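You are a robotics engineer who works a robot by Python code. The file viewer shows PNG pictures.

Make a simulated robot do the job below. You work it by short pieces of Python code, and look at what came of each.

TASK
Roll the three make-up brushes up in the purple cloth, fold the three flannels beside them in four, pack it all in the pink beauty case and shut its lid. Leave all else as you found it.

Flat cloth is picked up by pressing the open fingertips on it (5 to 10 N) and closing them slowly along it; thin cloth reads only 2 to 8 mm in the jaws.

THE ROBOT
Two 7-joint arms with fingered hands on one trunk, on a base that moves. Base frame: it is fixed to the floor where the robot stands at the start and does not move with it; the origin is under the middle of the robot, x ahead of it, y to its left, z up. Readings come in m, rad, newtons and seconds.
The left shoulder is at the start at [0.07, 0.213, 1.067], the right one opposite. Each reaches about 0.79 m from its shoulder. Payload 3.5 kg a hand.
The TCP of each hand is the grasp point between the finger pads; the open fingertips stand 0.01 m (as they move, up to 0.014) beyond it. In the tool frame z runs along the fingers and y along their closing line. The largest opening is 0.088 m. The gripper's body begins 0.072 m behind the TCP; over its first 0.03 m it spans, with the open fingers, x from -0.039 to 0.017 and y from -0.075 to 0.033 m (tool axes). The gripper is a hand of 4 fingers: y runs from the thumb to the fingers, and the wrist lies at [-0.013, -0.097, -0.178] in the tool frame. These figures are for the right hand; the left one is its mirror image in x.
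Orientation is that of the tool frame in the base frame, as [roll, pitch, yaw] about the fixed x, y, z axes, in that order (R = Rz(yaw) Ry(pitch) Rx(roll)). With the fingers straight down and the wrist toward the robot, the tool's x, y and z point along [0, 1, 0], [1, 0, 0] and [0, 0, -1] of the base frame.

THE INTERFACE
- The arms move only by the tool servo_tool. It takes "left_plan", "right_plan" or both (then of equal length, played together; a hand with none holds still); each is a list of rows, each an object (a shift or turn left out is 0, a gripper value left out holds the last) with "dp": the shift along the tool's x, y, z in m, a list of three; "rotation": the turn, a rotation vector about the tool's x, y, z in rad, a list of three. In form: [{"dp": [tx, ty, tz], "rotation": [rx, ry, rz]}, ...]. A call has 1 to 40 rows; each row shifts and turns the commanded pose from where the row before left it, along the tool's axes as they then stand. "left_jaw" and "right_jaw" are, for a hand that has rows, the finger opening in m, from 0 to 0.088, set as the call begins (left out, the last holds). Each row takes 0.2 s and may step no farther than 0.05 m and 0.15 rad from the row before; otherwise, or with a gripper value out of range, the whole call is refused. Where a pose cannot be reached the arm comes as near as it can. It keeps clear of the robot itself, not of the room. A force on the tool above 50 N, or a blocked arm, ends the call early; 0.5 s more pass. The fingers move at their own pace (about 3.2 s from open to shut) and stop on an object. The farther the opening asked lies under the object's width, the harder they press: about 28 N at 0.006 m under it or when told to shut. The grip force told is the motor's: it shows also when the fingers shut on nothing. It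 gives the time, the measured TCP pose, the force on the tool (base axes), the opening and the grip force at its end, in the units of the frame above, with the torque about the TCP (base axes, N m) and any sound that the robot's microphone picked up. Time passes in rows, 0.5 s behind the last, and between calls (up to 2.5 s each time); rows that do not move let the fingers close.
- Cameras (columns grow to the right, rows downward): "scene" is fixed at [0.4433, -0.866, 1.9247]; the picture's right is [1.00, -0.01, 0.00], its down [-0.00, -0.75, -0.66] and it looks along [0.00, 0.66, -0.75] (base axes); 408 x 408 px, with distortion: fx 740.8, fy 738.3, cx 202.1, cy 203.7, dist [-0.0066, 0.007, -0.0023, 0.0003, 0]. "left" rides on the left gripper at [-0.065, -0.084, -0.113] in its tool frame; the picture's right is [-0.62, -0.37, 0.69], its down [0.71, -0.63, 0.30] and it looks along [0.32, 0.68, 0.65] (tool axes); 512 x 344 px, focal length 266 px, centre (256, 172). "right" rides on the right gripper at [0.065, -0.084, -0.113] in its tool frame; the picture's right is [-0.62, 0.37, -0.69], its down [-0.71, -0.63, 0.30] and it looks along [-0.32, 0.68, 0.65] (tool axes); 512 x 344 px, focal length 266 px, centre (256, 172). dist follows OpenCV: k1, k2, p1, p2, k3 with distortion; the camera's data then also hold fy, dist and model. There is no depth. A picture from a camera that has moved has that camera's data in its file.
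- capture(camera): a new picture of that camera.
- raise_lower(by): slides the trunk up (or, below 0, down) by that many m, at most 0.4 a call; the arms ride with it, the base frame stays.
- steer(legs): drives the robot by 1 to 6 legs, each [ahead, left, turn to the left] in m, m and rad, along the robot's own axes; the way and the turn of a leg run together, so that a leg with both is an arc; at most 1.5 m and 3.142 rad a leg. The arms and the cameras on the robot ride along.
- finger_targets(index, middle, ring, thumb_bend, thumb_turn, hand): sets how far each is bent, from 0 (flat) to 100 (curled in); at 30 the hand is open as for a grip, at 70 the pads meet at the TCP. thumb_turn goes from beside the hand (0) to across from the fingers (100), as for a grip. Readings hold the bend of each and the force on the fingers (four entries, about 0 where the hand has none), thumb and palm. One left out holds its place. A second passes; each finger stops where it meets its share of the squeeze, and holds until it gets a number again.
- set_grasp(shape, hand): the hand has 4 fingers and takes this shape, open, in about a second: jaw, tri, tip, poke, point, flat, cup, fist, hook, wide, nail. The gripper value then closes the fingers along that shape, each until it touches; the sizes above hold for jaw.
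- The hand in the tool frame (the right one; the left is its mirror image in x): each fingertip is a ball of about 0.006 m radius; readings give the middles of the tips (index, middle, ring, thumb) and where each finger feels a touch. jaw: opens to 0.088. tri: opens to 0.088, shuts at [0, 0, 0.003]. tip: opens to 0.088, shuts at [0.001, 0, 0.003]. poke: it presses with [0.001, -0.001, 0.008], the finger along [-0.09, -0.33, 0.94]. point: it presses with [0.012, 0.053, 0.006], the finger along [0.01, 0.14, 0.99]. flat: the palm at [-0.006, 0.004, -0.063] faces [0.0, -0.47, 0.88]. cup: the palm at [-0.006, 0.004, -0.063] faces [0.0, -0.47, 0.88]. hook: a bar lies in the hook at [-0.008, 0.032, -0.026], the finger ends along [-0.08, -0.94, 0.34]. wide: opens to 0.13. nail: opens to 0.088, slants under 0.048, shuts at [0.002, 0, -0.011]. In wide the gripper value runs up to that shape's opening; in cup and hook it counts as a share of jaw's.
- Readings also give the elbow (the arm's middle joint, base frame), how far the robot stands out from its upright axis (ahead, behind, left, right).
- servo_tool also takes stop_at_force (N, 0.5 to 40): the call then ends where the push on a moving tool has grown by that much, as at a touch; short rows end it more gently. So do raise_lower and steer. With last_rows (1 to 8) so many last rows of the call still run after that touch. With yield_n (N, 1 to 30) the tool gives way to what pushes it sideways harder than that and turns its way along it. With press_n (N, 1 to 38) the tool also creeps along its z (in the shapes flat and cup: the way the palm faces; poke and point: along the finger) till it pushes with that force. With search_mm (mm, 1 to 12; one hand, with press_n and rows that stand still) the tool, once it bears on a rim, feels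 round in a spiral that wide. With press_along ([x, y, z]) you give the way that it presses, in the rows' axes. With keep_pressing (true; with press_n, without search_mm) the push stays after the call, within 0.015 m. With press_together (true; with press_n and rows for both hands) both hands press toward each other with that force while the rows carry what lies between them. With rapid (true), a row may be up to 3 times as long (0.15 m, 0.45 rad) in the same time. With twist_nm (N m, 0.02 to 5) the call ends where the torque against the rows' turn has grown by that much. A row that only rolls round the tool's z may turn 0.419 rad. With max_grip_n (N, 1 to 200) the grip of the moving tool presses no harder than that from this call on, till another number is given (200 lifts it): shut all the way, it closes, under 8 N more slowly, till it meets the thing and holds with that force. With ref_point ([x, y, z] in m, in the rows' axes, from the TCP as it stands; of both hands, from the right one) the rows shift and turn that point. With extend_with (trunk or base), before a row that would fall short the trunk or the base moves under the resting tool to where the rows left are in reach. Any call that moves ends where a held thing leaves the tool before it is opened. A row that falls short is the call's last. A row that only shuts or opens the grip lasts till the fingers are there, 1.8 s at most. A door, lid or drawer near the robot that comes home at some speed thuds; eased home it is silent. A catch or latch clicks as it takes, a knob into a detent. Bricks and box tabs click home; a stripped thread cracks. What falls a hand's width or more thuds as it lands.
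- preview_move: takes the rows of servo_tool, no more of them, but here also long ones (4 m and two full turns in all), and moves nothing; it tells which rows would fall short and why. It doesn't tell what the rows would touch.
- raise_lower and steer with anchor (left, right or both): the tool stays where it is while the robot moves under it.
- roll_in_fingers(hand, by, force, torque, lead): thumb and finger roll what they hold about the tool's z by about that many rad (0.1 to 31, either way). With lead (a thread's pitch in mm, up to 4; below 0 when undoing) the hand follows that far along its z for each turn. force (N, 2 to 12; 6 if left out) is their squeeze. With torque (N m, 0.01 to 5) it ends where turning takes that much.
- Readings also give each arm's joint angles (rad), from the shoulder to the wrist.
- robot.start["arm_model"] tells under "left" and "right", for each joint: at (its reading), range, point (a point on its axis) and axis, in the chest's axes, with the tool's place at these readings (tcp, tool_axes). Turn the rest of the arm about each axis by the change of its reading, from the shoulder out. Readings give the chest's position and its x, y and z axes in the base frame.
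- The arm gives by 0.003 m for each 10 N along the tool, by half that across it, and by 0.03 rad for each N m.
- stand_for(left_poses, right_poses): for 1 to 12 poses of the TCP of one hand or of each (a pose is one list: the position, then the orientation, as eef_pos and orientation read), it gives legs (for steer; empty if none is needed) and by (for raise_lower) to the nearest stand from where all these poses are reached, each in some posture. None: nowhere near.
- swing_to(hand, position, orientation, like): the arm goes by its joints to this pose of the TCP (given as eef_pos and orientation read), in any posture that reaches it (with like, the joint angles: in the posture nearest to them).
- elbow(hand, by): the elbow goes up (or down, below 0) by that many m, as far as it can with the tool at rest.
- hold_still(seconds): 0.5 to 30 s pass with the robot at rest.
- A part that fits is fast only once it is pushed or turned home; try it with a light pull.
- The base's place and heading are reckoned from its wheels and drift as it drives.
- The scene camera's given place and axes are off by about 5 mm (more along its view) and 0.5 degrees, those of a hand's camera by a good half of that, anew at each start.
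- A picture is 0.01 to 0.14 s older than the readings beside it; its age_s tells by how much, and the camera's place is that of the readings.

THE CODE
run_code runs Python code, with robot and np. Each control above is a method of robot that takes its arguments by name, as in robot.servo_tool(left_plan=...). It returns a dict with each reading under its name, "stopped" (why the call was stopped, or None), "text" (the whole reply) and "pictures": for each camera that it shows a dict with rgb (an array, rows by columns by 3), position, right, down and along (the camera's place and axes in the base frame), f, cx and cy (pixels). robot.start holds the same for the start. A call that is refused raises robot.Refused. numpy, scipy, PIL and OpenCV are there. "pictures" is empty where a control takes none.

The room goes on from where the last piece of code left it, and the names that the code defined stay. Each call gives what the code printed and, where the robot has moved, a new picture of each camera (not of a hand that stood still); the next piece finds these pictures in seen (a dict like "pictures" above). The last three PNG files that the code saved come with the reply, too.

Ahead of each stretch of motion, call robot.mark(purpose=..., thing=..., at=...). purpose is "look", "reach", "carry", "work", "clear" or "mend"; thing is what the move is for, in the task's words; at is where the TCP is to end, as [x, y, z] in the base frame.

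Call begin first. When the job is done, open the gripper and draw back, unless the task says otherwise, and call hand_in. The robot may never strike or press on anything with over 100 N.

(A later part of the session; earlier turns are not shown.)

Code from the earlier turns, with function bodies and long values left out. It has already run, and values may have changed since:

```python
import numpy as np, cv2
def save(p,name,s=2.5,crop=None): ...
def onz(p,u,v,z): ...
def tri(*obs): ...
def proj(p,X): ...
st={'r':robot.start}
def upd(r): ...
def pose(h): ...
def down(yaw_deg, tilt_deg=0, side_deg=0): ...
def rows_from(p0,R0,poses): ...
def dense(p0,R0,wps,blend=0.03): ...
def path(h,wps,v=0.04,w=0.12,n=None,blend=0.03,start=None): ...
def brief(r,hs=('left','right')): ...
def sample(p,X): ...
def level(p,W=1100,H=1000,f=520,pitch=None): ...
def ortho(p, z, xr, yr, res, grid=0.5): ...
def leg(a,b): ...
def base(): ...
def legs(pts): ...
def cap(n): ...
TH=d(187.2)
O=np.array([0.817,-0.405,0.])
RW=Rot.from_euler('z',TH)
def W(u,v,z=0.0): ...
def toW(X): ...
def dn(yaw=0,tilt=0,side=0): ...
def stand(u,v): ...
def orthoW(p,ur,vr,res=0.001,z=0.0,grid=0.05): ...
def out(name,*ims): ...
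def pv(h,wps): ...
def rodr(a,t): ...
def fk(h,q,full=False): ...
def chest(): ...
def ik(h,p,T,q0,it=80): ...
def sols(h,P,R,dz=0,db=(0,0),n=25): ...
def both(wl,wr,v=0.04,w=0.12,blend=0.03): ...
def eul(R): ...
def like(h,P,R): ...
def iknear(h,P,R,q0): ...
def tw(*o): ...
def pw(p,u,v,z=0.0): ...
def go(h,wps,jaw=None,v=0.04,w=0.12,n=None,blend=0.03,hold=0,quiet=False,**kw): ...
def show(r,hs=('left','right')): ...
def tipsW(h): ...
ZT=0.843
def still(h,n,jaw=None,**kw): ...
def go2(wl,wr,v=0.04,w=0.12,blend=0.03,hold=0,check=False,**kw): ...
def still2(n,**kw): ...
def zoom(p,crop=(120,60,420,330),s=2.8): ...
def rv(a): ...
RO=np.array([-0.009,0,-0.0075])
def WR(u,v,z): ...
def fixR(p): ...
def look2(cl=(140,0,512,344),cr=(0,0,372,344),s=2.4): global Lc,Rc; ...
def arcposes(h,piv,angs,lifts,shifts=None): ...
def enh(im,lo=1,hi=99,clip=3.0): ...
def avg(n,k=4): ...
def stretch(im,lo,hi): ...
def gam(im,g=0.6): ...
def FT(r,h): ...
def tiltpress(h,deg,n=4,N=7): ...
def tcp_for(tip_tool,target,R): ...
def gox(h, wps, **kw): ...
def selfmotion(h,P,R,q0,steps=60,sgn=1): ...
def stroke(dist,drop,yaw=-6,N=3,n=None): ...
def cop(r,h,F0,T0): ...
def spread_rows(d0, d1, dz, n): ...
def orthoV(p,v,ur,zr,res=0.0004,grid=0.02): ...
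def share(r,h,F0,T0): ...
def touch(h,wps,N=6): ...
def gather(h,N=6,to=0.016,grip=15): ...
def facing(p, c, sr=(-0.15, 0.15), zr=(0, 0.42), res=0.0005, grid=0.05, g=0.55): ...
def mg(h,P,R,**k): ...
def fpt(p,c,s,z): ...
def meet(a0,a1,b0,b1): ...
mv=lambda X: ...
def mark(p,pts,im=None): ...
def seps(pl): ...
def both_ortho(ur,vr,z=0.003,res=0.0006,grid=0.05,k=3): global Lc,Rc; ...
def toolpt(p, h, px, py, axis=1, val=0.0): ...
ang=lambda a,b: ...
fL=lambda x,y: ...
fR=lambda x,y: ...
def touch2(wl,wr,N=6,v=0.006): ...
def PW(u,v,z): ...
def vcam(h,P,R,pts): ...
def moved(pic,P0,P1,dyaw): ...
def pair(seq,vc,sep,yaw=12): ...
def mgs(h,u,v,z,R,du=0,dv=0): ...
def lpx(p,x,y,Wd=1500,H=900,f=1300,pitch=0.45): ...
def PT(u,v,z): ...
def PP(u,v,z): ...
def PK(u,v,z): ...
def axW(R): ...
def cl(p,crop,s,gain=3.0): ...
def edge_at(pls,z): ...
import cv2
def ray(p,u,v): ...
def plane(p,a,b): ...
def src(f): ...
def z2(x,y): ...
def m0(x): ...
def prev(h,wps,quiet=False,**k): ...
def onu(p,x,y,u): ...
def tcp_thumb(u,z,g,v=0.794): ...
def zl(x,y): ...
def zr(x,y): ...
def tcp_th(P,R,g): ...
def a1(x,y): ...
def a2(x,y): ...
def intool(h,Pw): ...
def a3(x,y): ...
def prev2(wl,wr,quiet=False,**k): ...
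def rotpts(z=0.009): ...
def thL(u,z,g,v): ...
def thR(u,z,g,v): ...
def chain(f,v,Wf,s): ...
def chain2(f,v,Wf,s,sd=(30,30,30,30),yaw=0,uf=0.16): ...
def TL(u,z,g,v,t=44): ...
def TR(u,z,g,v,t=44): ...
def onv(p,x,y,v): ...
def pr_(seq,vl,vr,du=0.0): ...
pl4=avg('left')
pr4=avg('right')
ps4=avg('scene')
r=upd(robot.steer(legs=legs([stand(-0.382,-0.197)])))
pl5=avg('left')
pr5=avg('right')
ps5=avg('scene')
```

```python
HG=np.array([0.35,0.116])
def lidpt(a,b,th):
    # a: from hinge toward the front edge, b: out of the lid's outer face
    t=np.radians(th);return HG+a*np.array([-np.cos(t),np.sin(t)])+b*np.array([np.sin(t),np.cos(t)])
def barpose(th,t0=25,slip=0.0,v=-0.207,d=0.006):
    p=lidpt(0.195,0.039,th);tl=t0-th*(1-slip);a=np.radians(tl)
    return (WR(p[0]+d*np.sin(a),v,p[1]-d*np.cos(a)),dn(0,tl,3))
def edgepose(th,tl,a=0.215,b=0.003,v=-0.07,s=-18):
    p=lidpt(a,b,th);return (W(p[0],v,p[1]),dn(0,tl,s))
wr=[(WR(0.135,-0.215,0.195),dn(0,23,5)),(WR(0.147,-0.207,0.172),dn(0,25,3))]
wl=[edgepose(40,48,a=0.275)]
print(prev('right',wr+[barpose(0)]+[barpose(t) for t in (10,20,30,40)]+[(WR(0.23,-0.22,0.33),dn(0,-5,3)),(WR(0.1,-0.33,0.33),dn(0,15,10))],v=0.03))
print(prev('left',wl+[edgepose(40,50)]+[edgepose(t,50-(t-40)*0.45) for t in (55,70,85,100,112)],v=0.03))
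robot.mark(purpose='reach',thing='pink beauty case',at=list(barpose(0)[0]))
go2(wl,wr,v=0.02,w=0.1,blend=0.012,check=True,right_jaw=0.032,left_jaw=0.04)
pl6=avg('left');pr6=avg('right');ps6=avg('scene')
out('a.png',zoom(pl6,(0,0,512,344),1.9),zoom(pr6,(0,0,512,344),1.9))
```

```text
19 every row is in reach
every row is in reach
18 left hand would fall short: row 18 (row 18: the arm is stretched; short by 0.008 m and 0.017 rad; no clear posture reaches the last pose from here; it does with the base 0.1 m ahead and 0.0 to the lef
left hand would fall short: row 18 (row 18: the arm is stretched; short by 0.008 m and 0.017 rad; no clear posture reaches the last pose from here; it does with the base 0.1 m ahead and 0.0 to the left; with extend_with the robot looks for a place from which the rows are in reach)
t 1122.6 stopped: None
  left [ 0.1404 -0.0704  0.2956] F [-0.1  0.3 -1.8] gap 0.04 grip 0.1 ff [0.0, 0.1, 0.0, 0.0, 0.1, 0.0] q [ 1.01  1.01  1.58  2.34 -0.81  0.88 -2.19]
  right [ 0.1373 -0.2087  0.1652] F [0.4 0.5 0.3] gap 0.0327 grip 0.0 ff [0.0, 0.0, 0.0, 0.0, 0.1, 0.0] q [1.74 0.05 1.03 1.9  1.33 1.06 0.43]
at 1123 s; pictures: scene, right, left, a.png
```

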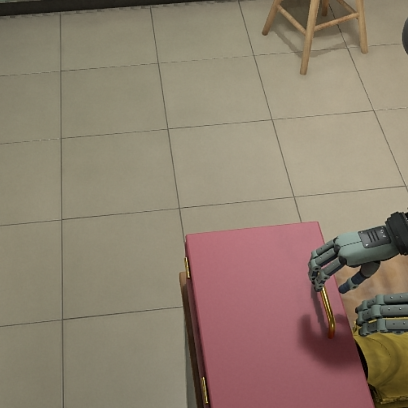

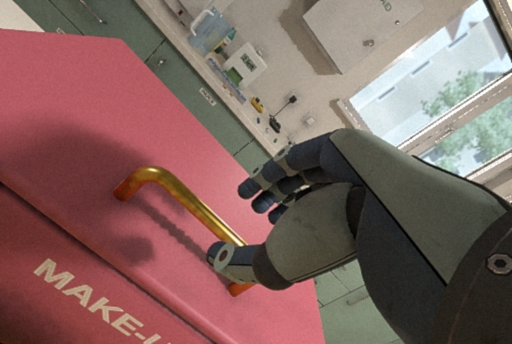

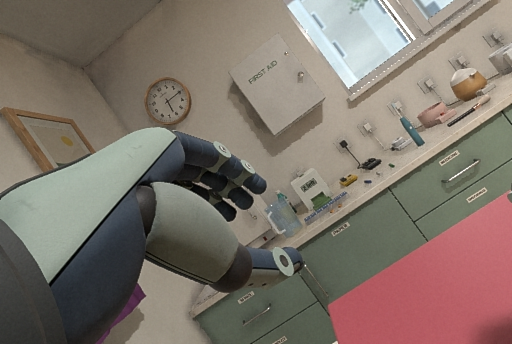

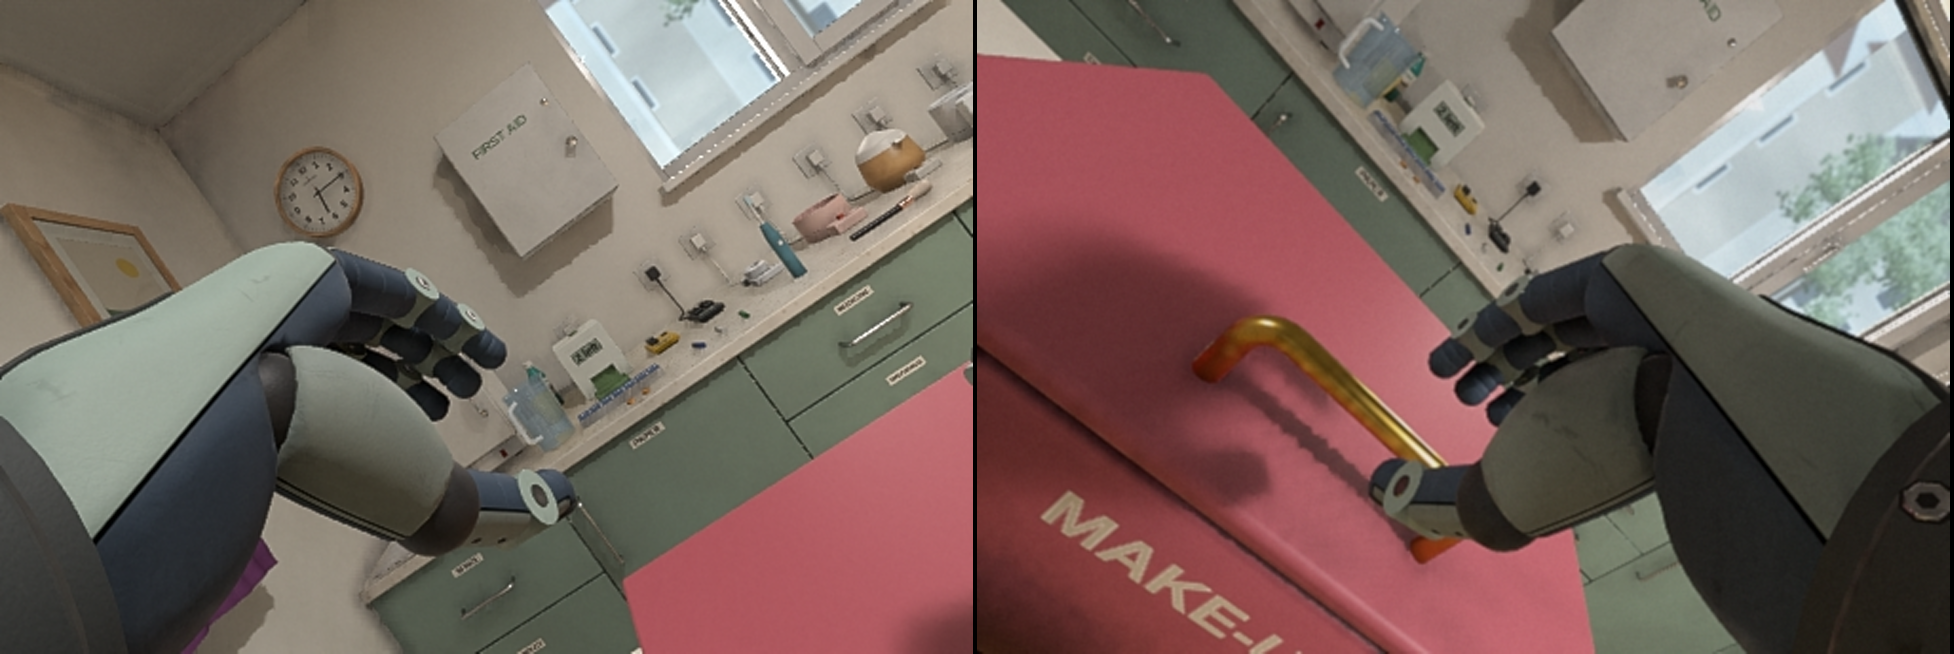

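```python
def ov(p,pts,s=2.5,crop=(0,0,512,344),col=(0,255,0)):
    im=zoom(p,crop,s).copy()
    for P in pts:
        x,y=proj(p,W(*P));cv2.circle(im,(int((x+0.5-crop[0])*s),int((y+0.5-crop[1])*s)),3,col,-1)
    return im
pts=[(0.155,v,0.155) for v in np.arange(-0.245,-0.155,0.01)]+[(0.155,-0.151,0.123),(0.155,-0.251,0.123)]+[(0.12,v,0.123) for v in np.arange(-0.35,-0.03,0.02)]+[(0.12,v,0.115) for v in np.arange(-0.35,-0.03,0.02)]+[(0.347,v,0.123) for v in np.arange(-0.37,-0.02,0.02)]
out('a.png',ov(pr6,pts,3,(0,0,350,344)))
print(tw((pr6,122,194),(pr5,64.5,144.5),(pr4,96.3,117)),tw((pr6,235,289),(pr5,165,218),(pr4,181.8,182)))
```

```text
(array([ 0.1542, -0.1516,  0.1261]), [0.001, 0.0008, 0.0002]) (array([ 0.1534, -0.2508,  0.1254]), [0.0001, 0.0004, 0.0003])
at 1123 s; pictures: a.png
```

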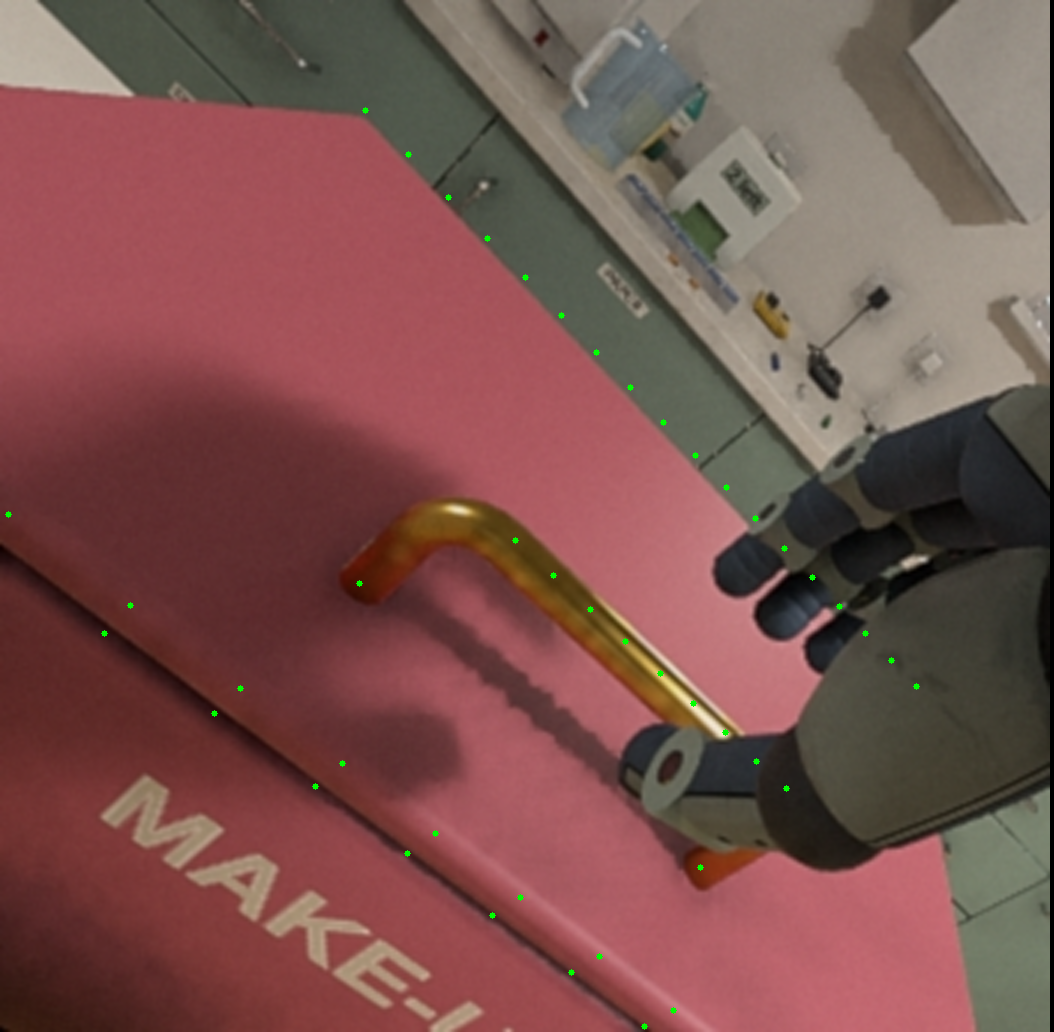

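```python
r=go('right',[barpose(0,v=-0.203)],v=0.007,stop_at_force=5)
r=still('right',6,jaw=0,max_grip_n=12)
print(tipsW('right')-RO)
robot.mark(purpose='work',thing='lid of the pink beauty case',at=list(barpose(40)[0]))
r=go('right',[barpose(3,v=-0.203),barpose(7,v=-0.203)],v=0.005,blend=0.005,stop_at_force=10,hold=2)
print(r['text'][-400:] if r['stopped'] else '')
pr6=avg('right')
out('a.png',ov(pr6,pts,2.5,(0,0,400,344)))
```

```text
t 1124.2 stopped: None
  right [ 0.1487 -0.2023  0.142 ] F [ 0.6 -0.1  0.7] gap 0.0327 grip 0.1 ff [0.1, 0.0, 0.0, 0.0, 0.0, 0.0] q [ 1.74 -0.01  0.92  1.81  1.18  1.04  0.36]
t 1127.1 stopped: None
  right [ 0.1508 -0.2021  0.142 ] F [4.9 0.7 0.4] gap 0.0 grip 12.0 ff [12.8, 0.9, 1.7, 0.1, 11.4, 0.1] q [ 1.74 -0.01  0.92  1.81  1.17  1.04  0.36]
[[ 0.1637 -0.1966  0.1477]
 [ 0.1633 -0.2116  0.1485]
 [ 0.1636 -0.2254  0.1513]
 [ 0.1514 -0.2023  0.1431]]
t 1128.8 stopped: stopped in row 6 (right hand): the force on the tool changed by as much as was asked; the commanded pose now lies on the row's line, as far along as the tool got
  right [ 0.149  -0.2035  0.1566] F [-0.8 -0.1 -6.2] gap 0.0 grip 12.2 ff [9.2, 0.7, 0.9, 0.1, 13.3, 0.1] q [1.81 0.03 0.96 1.84 1.13 0.91 0.29]
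 [-0.842, -0.002]
robot x, y, heading: [1.1738, -0.1613, -3.018]
stands out: [0.56, 0.26, 0.51, 0.28]
chest position: [1.1682, -0.1652, 1.2792]
chest axes: [[-0.9922, -0.1244, -0.0038], [0.1244, -0.9922, -0.0013], [-0.0036, -0.0017, 1.0]]
stopped in row 6 (right hand): the force on the tool changed by as much as was asked; the commanded pose now lies on the row's line, as far along as the tool got
at 1129 s; pictures: scene, right, a.png
```

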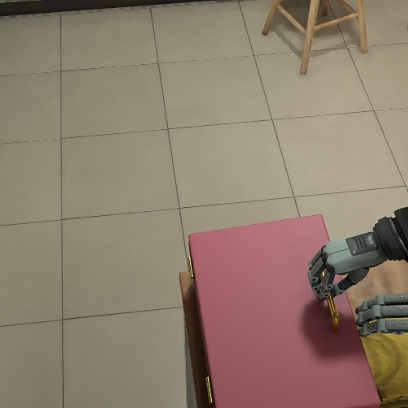

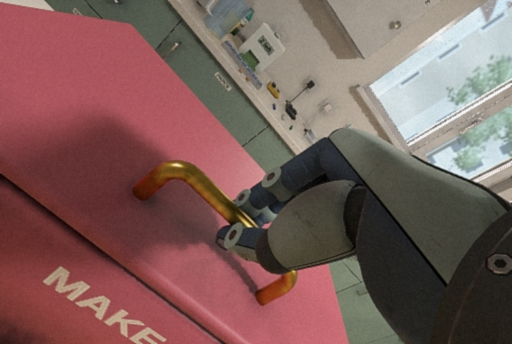

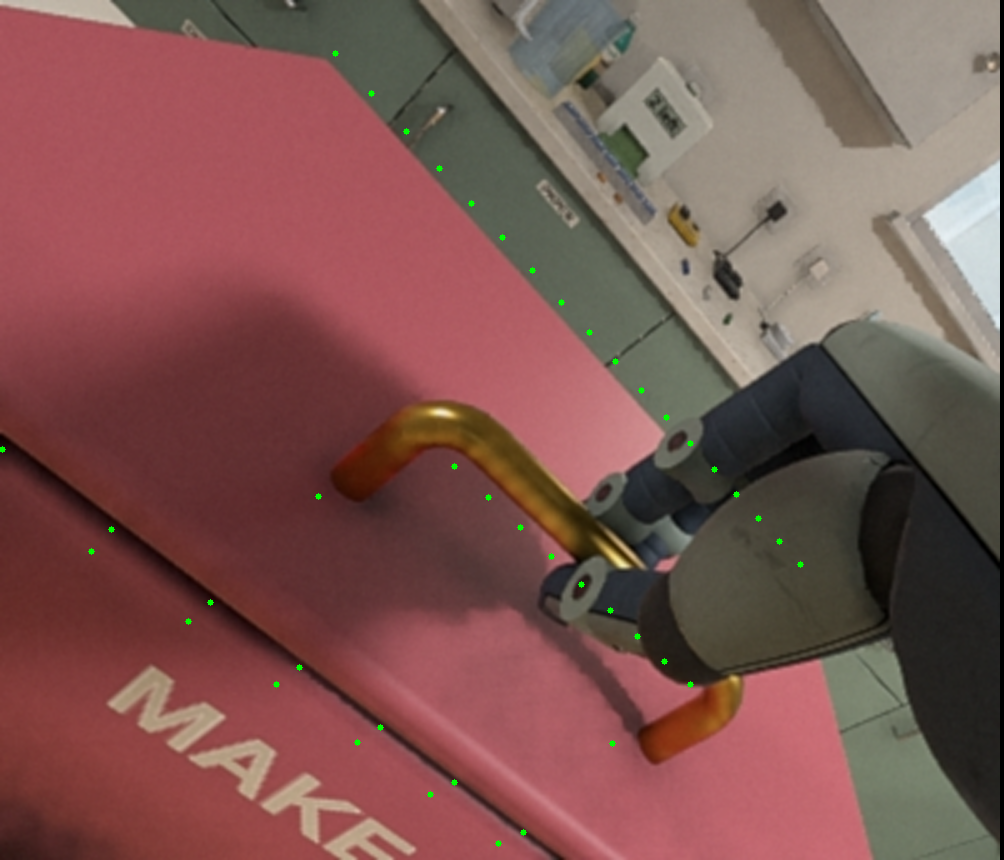

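```python
pr6=avg('right');ps6=avg('scene')
out('a.png',zoom(pr6,(0,130,300,344),4),zoom(ps6,(160,200,408,408),4))
print('M now',onv(pr6,44,284,-0.1496),'footL',onv(pr6,141,193,-0.1516),'footR',onv(pr6,262,297,-0.2508))
print(intool('right',(0.157,-0.2,0.166)), tipsW('right')-RO, axW(pose('right')[1]))
for yaw,side in ((-10,0),(-15,-5),(-20,0),(0,-15)):
    print(yaw,side,mg('left',W(0.105,-0.18,0.112),dn(yaw,58,side)))
```

```text
M now [ 0.0876 -0.1496  0.143 ] footL [ 0.1287 -0.1516  0.1581] footR [ 0.1481 -0.2508  0.1398]
[ 0.0036 -0.0003 -0.0019] [[ 0.1604 -0.197   0.1615]
 [ 0.1614 -0.2125  0.1621]
 [ 0.1603 -0.2262  0.1639]
 [ 0.1482 -0.2036  0.1571]] [[-0.02  1.    0.05]
 [ 0.94 -0.    0.35]
 [ 0.35  0.05 -0.94]]
-10 0 (0.08, array([ 1.54, -0.2 ,  0.34,  1.8 ,  0.06,  1.93, -0.3 ]))
-15 -5 (0.11, array([ 1.58, -0.28,  0.21,  1.82,  0.21,  1.89,  0.03]))
-20 0 (0.33, array([ 0.5 ,  0.49,  1.53,  1.73, -1.14,  0.24, -2.66]))
0 -15 (0.29, array([ 0.35,  0.38,  1.7 ,  1.69, -1.18,  0.19, -2.67]))
at 1129 s; pictures: none, as the robot has not moved
```

```python
def tiltpt(P,deg,du):
    a=np.radians(deg);x,z=P[0]-0.345,P[2]-0.007
    return (0.345+du+x*np.cos(a)+z*np.sin(a),P[1],0.007-x*np.sin(a)+z*np.cos(a))
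prM=[tw((pl4,391,209),(pr4,55.5,164))[0]]
pts2=pts+[tuple(prM[0]),(0.124,-0.1496,0.0831)]
im=ov(pr6,[tiltpt(P,2.8,-0.007) for P in pts2],3,(0,0,400,344))
im2=ov(pr6,pts2[-2:],3,(0,0,400,344),col=(0,0,255))
out('a.png',np.where((im2==[0,0,255]).all(2,keepdims=True),im2,im))
```

```text
at 1129 s; pictures: a.png
```

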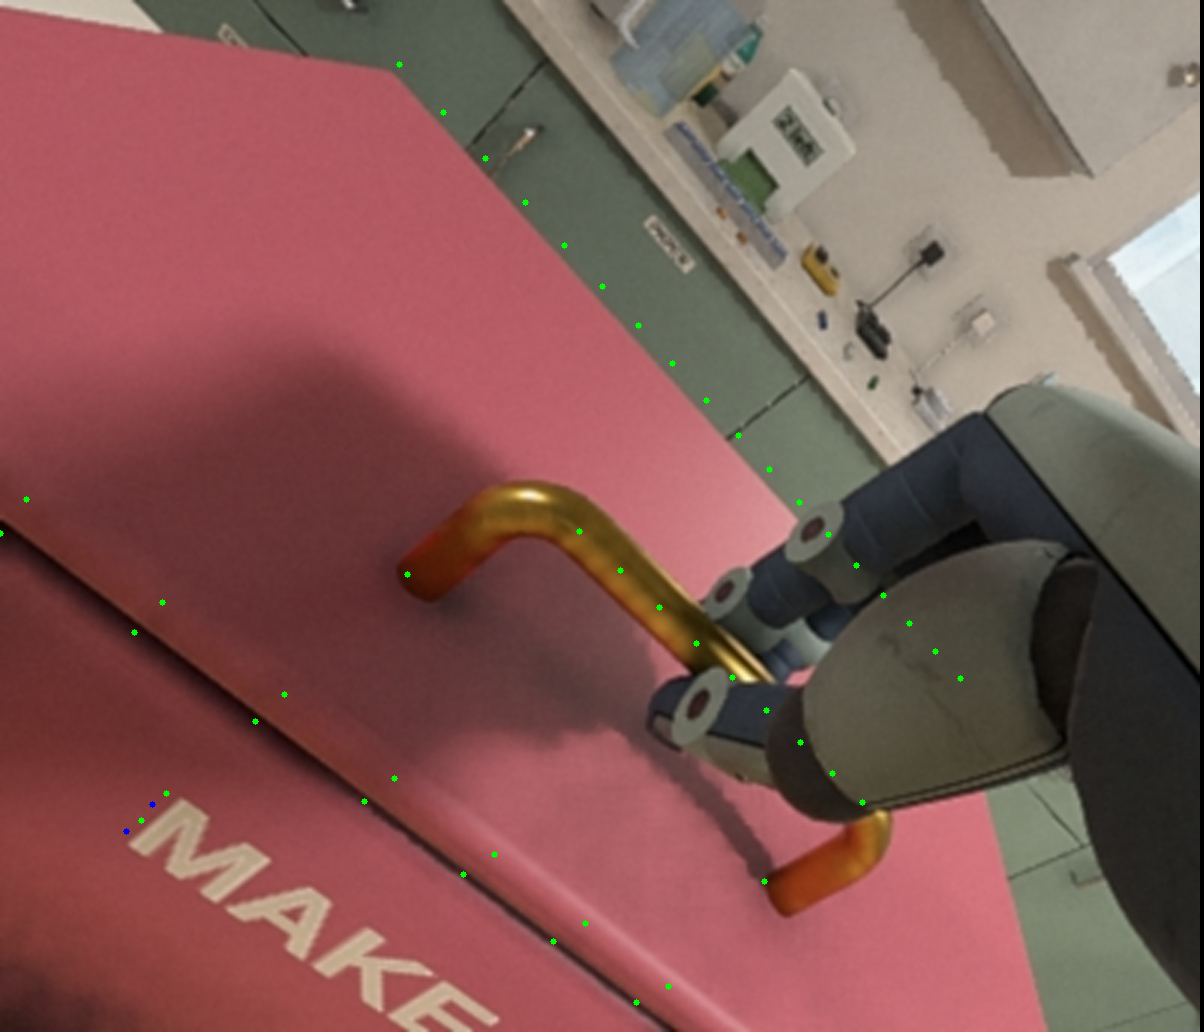

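```python
def facew(p,u0,vr=(-0.30,-0.10),zr=(0.05,0.14),res=0.0003,T=lambda P:P):
    vs=np.arange(vr[1],vr[0],-res);zs=np.arange(zr[1],zr[0],-res);V,Z=np.meshgrid(vs,zs)
    U,V,Z=T((np.full_like(V,u0),V,Z))
    X=O+RW.apply(np.c_[U.ravel(),V.ravel(),Z.ravel()])+[0,0,ZT]
    return sample(p,X.reshape(V.shape+(3,))).copy()
ims=[facew(pr4,0.122),facew(pr5,0.122),facew(pr6,0.122,T=lambda P:tiltpt(P,2.8,-0.007)),facew(pr6,0.122)]
out('a.png',np.vstack(ims[:2]),np.vstack(ims[2:]))
```

```text
at 1129 s; pictures: a.png
```

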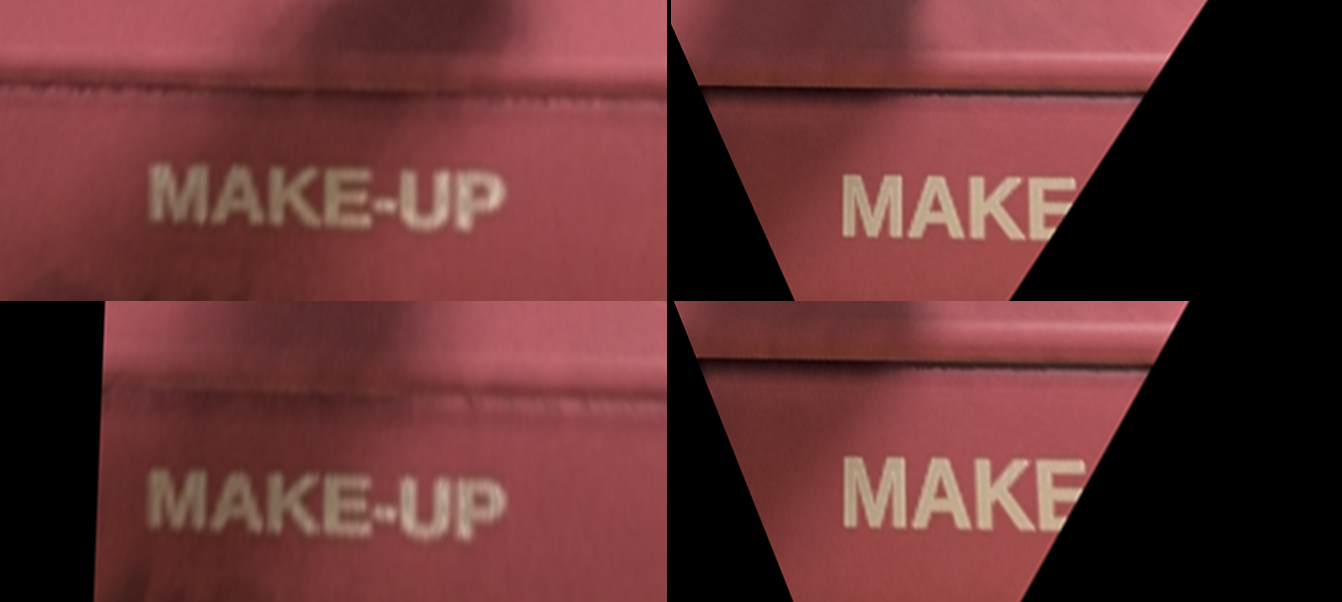

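```python
def raytool(h,x,y):
    s=1 if h=='right' else -1
    pic=cap(h);p0,R0=pose(h)
    d=np.array(pic['along'])+np.array(pic['right'])*(x-pic['cx'])/pic['f']+np.array(pic['down'])*(y-pic['cy'])/pic['f']
    return R0.inv().apply(np.array(pic['position'])-p0),R0.inv().apply(d)
for px in ((205,190),(222,208),(238,223)):
    o,d=raytool('right',*px);print((o+d*(0-o[1])/d[1]).round(4))
print(st['r']['right_fingertips'],st['r']['right_finger forces'],st['r'].get('right_touch'))
RLw=dn(-3,58,-13)
wl=[(W(0.085,-0.085,0.22),dn(-2,52,-18)),(W(0.075,-0.16,0.125),dn(-3,58,-15)),(W(0.098,-0.198,0.108),RLw)]
p0,R0=pose('right');bar_t=np.array([0,0,-0.009]);barP=p0+R0.apply(bar_t)
def about_bar(tl,dP=(0,0,0)):
    R=dn(0,tl,3);return (barP+RW.apply(dP)-R.apply(bar_t),R)
wr=[about_bar(12),about_bar(4),about_bar(2)]
prev2(wl,wr,v=0.025)
```

```text
[0.0275 0.     0.005 ]
[0.0128 0.     0.0055]
[-0.0006  0.      0.0046]
[[0.0063, 0.0014, 0.0036], [-0.0092, 0.0025, 0.0026], [-0.0227, 0.0022, -0.0001], [-0.0003, -0.0116, 0.0032]] [9.2, 0.7, 0.9, 0.1, 13.3, 0.1] [[0.0059, 0.0006, -0.0026], [-0.0082, -0.0006, -0.0019], [-0.0238, -0.0005, -0.0031], [-0.0006, -0.0102, -0.0033]]
every row is in reach
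at 1129 s; pictures: scene
```

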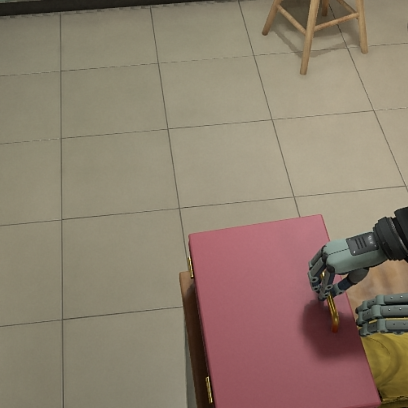

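```python
bar_t=np.array([0,-0.005,-0.004]);barP=p0+R0.apply(bar_t)
wr=[about_bar(12),about_bar(6),about_bar(4)]
robot.mark(purpose='reach',thing='pink beauty case',at=list(wl[-1][0]))
go2(wl,wr,v=0.02,check=True,left_jaw=0,max_grip_n=20)
pl6=avg('left');pr6=avg('right');ps6=avg('scene')
out('a.png',zoom(pl6,(0,0,512,344),1.9),zoom(pr6,(0,0,512,344),1.9))
print(tipsW('left'))
```

```text
t 1133.0 stopped: None
  left [ 0.0973 -0.1984  0.1111] F [ 0.   0.8 -2.1] gap 0.0 grip 2.7 ff [0.1, 0.0, 0.1, 0.0, 0.0, 0.0] q [ 0.43  0.36  1.55  1.68 -1.27  0.24 -2.66]
  right [ 0.1487 -0.2035  0.1549] F [ 0.5  1.1 -7.5] gap 0.0008 grip 20.2 ff [10.3, 3.1, 2.7, 0.1, 18.0, 0.0] q [1.86 0.12 1.03 1.74 0.99 0.51 0.03]
[[ 0.1006 -0.2048  0.1123]
 [ 0.1026 -0.1905  0.1102]
 [ 0.1036 -0.1757  0.1098]
 [ 0.0965 -0.1992  0.107 ]]
at 1133 s; pictures: scene, right, left, a.png
```

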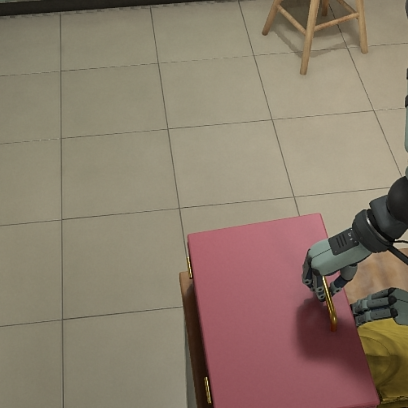

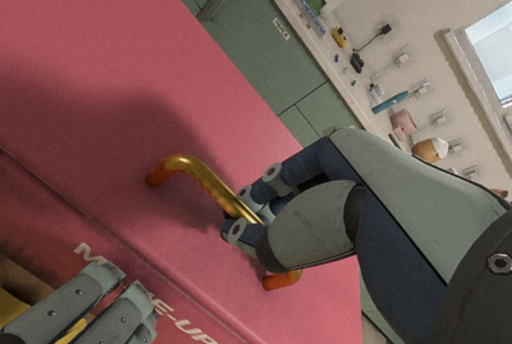

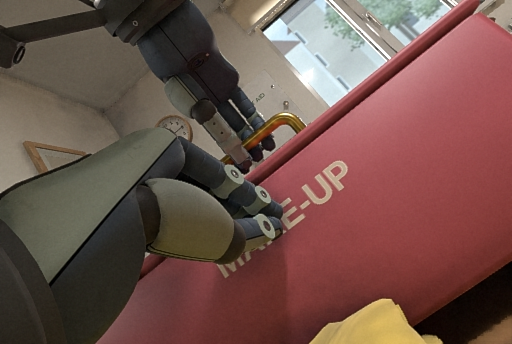

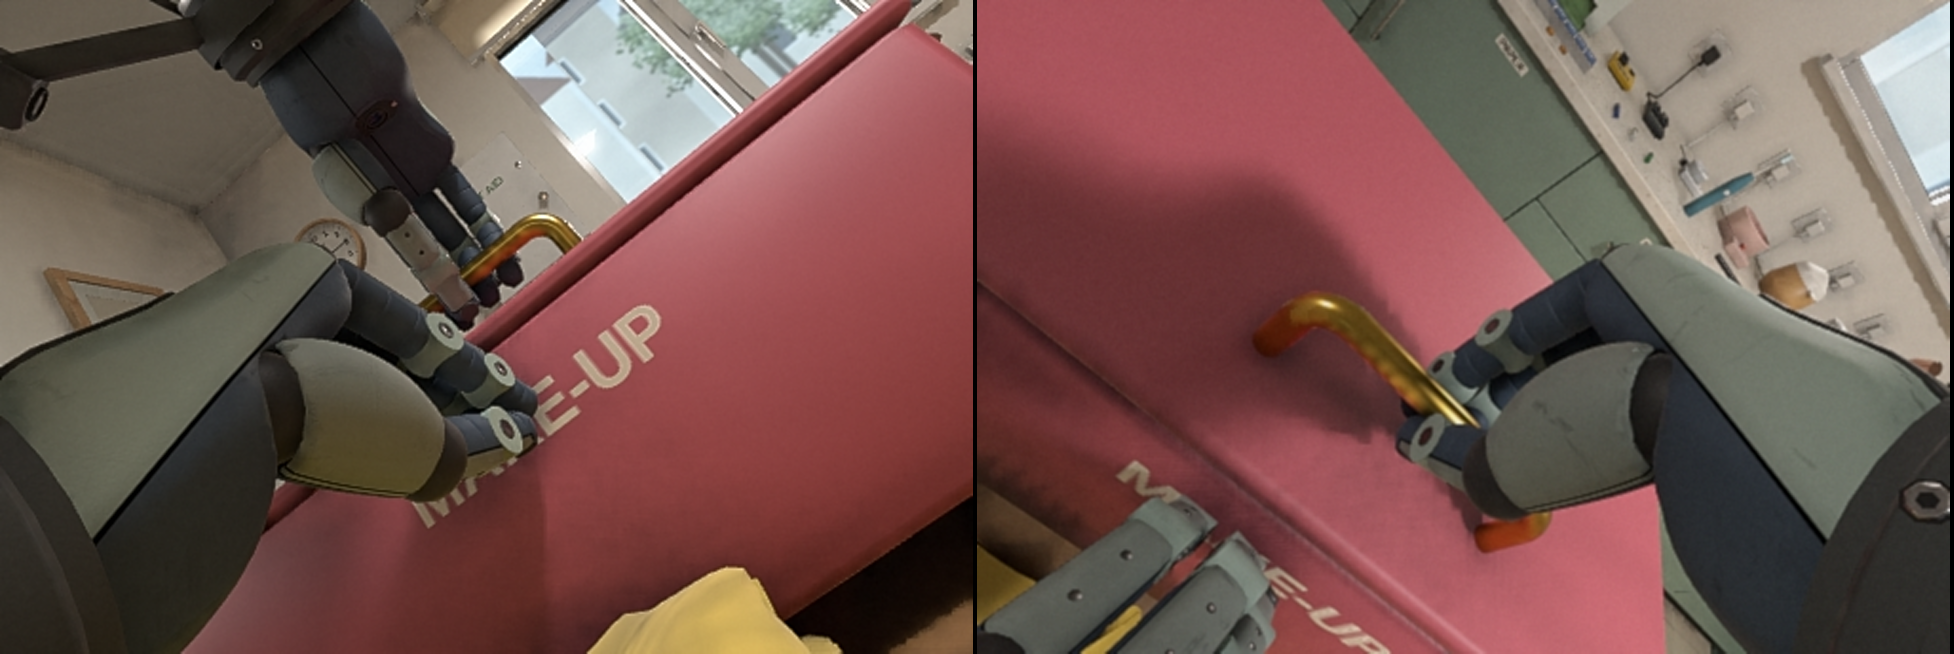

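```python
robot.mark(purpose='work',thing='pink beauty case',at=list(W(0.112,-0.198,0.097)))
r=go('left',[(W(0.125,-0.198,0.111),RLw)],v=0.004,stop_at_force=2.5)
show(r,['right']);print(r.get('left_touch'))
def toolvec(h,vW): return pose(h)[1].inv().apply(RW.apply(vW))
d=toolvec('left',[0,0,-0.002])
r=upd(robot.servo_tool(left_plan=[{'dp':[0,0,0]}]*4+[{'dp':d.tolist()}]*6+[{'dp':[0,0,0]}]*2,press_n=8,press_along=toolvec('left',[1,0,0]).tolist()));show(r)
print([ (k,r[k]) for k in r if 'mean' in k or 'touch' in k]);print(r['text'][-300:])
pl6=avg('left');pr6=avg('right');ps6=avg('scene')
out('a.png',zoom(pl6,(0,0,512,344),1.9),zoom(pr6,(0,0,512,344),1.9))
```

```text
t 1134.2 stopped: stopped in row 4 (left hand): the force on the tool changed by as much as was asked; the commanded pose now lies on the row's line, as far along as the tool got
  left [ 0.1003 -0.1982  0.111 ] F [-1.3  1.  -1.7] gap 0.0 grip 2.9 ff [0.1, 0.0, 1.0, 0.1, 0.0, 0.0] q [ 0.43  0.35  1.55  1.67 -1.27  0.25 -2.66]
t 1134.2 stopped: stopped in row 4 (left hand): the force on the tool changed by as much as was asked; the commanded pose now lies on the row's line, as far along as the tool got
  right [ 0.1486 -0.2034  0.1549] F [ 1.1  1.2 -7.6] gap 0.0008 grip 20.0 ff [10.1, 2.8, 3.4, 0.1, 17.7, 0.0] q [1.86 0.12 1.03 1.74 0.99 0.51 0.03]
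[None, None, [0.0267, 0.0059, 0.003], None]
t 1137.1 stopped: None
  left [ 0.1042 -0.1991  0.1002] F [-6.8  0.3  0.8] gap 0.0 grip 2.7 ff [0.0, 5.2, 2.3, 0.1, 0.1, 0.0] q [ 0.43  0.34  1.55  1.61 -1.26  0.24 -2.62]
  right [ 0.1497 -0.2051  0.1537] F [  5.4   0.  -11.9] gap 0.0008 grip 20.5 ff [10.9, 3.7, 5.2, 0.1, 17.1, 0.0] q [1.85 0.13 1.02 1.74 0.98 0.52 0.02]
[('left_mean force', [7.07, -0.29, 1.07]), ('left_touch', [None, [0.0111, 0.0021, 0.0051], [0.0268, 0.0062, 0.0031], None]), ('right_mean force', [-5.48, -0.79, -11.81]), ('right_touch', [[0.0048, 0.0033, -0.0037], [-0.0086, 0.001, -0.0025], [-0.0222, 0.0004, -0.0043], [0.0006, -0.0051, -0.0048]])]
the tool's z of: [2.443, -1.047]
trunk travel left (down, up): [-0.842, -0.002]
robot x, y, heading: [1.1737, -0.1613, -3.018]
stands out: [0.57, 0.26, 0.34, 0.29]
chest position: [1.1677, -0.1638, 1.2789]
chest axes: [[-0.9922, -0.1243, -0.0039], [0.1243, -0.9922, -0.0002], [-0.0039, -0.0006, 1.0]]
at 1137 s; pictures: scene, left, a.png
```

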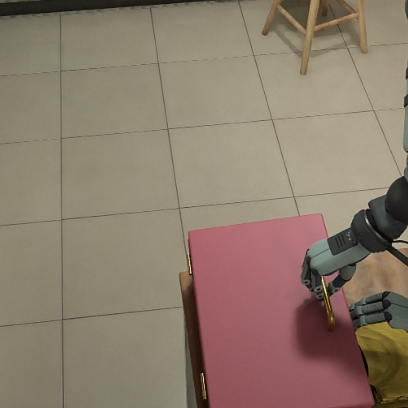

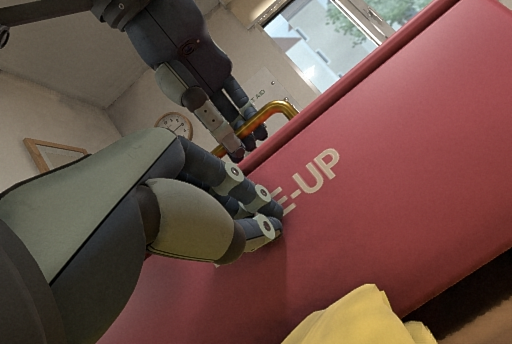

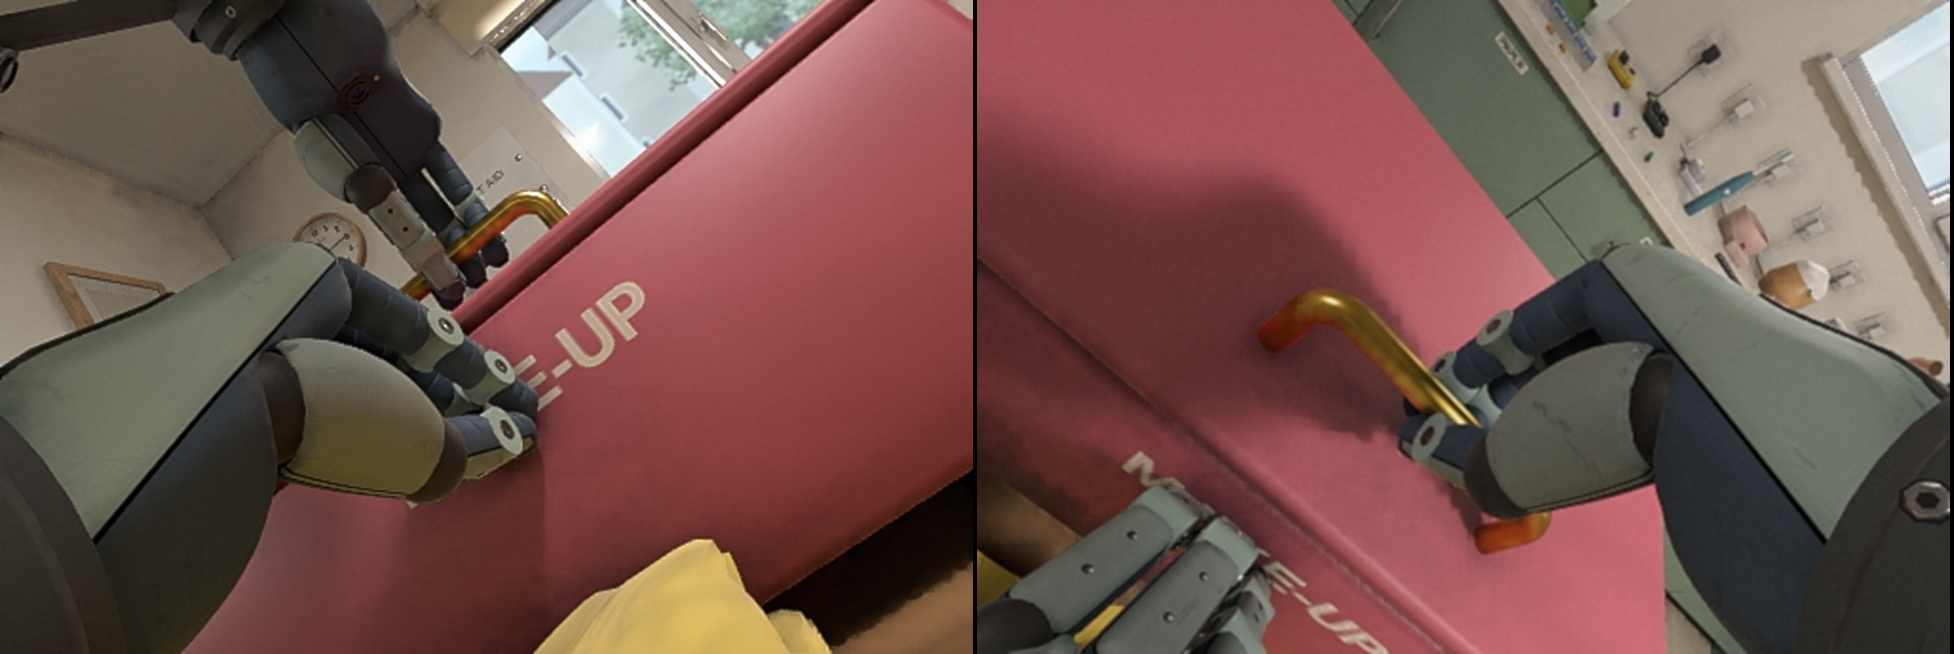

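```python
r=upd(robot.hold_still(seconds=1.0));show(r)
pl7=avg('left');pr7=avg('right');ps7=avg('scene')
out('a.png',zoom(pl7,(230,0,512,240),4),zoom(pl6,(230,0,512,240),4)[:,500:])
out('b.png',orthoW(ps7,(0.05,0.4),(-0.42,0.02),0.0005,0.127),orthoW(ps5,(0.05,0.4),(-0.42,0.02),0.0005,0.123))
out('c.png',facew(pl7,0.116,(-0.40,-0.15),(0.0,0.15),0.00025))
```

```text
t 1138.1 stopped: None
  left [ 0.1045 -0.1987  0.1001] F [-6.6  1.1  0.7] gap 0.0 grip 3.0 ff [4.0, 4.7, 1.5, 0.0, 0.1, 0.0] q [ 0.43  0.34  1.55  1.61 -1.26  0.24 -2.62]
  right [ 0.1498 -0.205   0.1538] F [  5.8  -0.  -11.8] gap 0.0008 grip 19.8 ff [11.3, 3.5, 5.4, 0.1, 16.7, 0.0] q [1.85 0.13 1.02 1.73 0.98 0.52 0.02]
at 1138 s; pictures: scene, a.png, b.png, c.png
```

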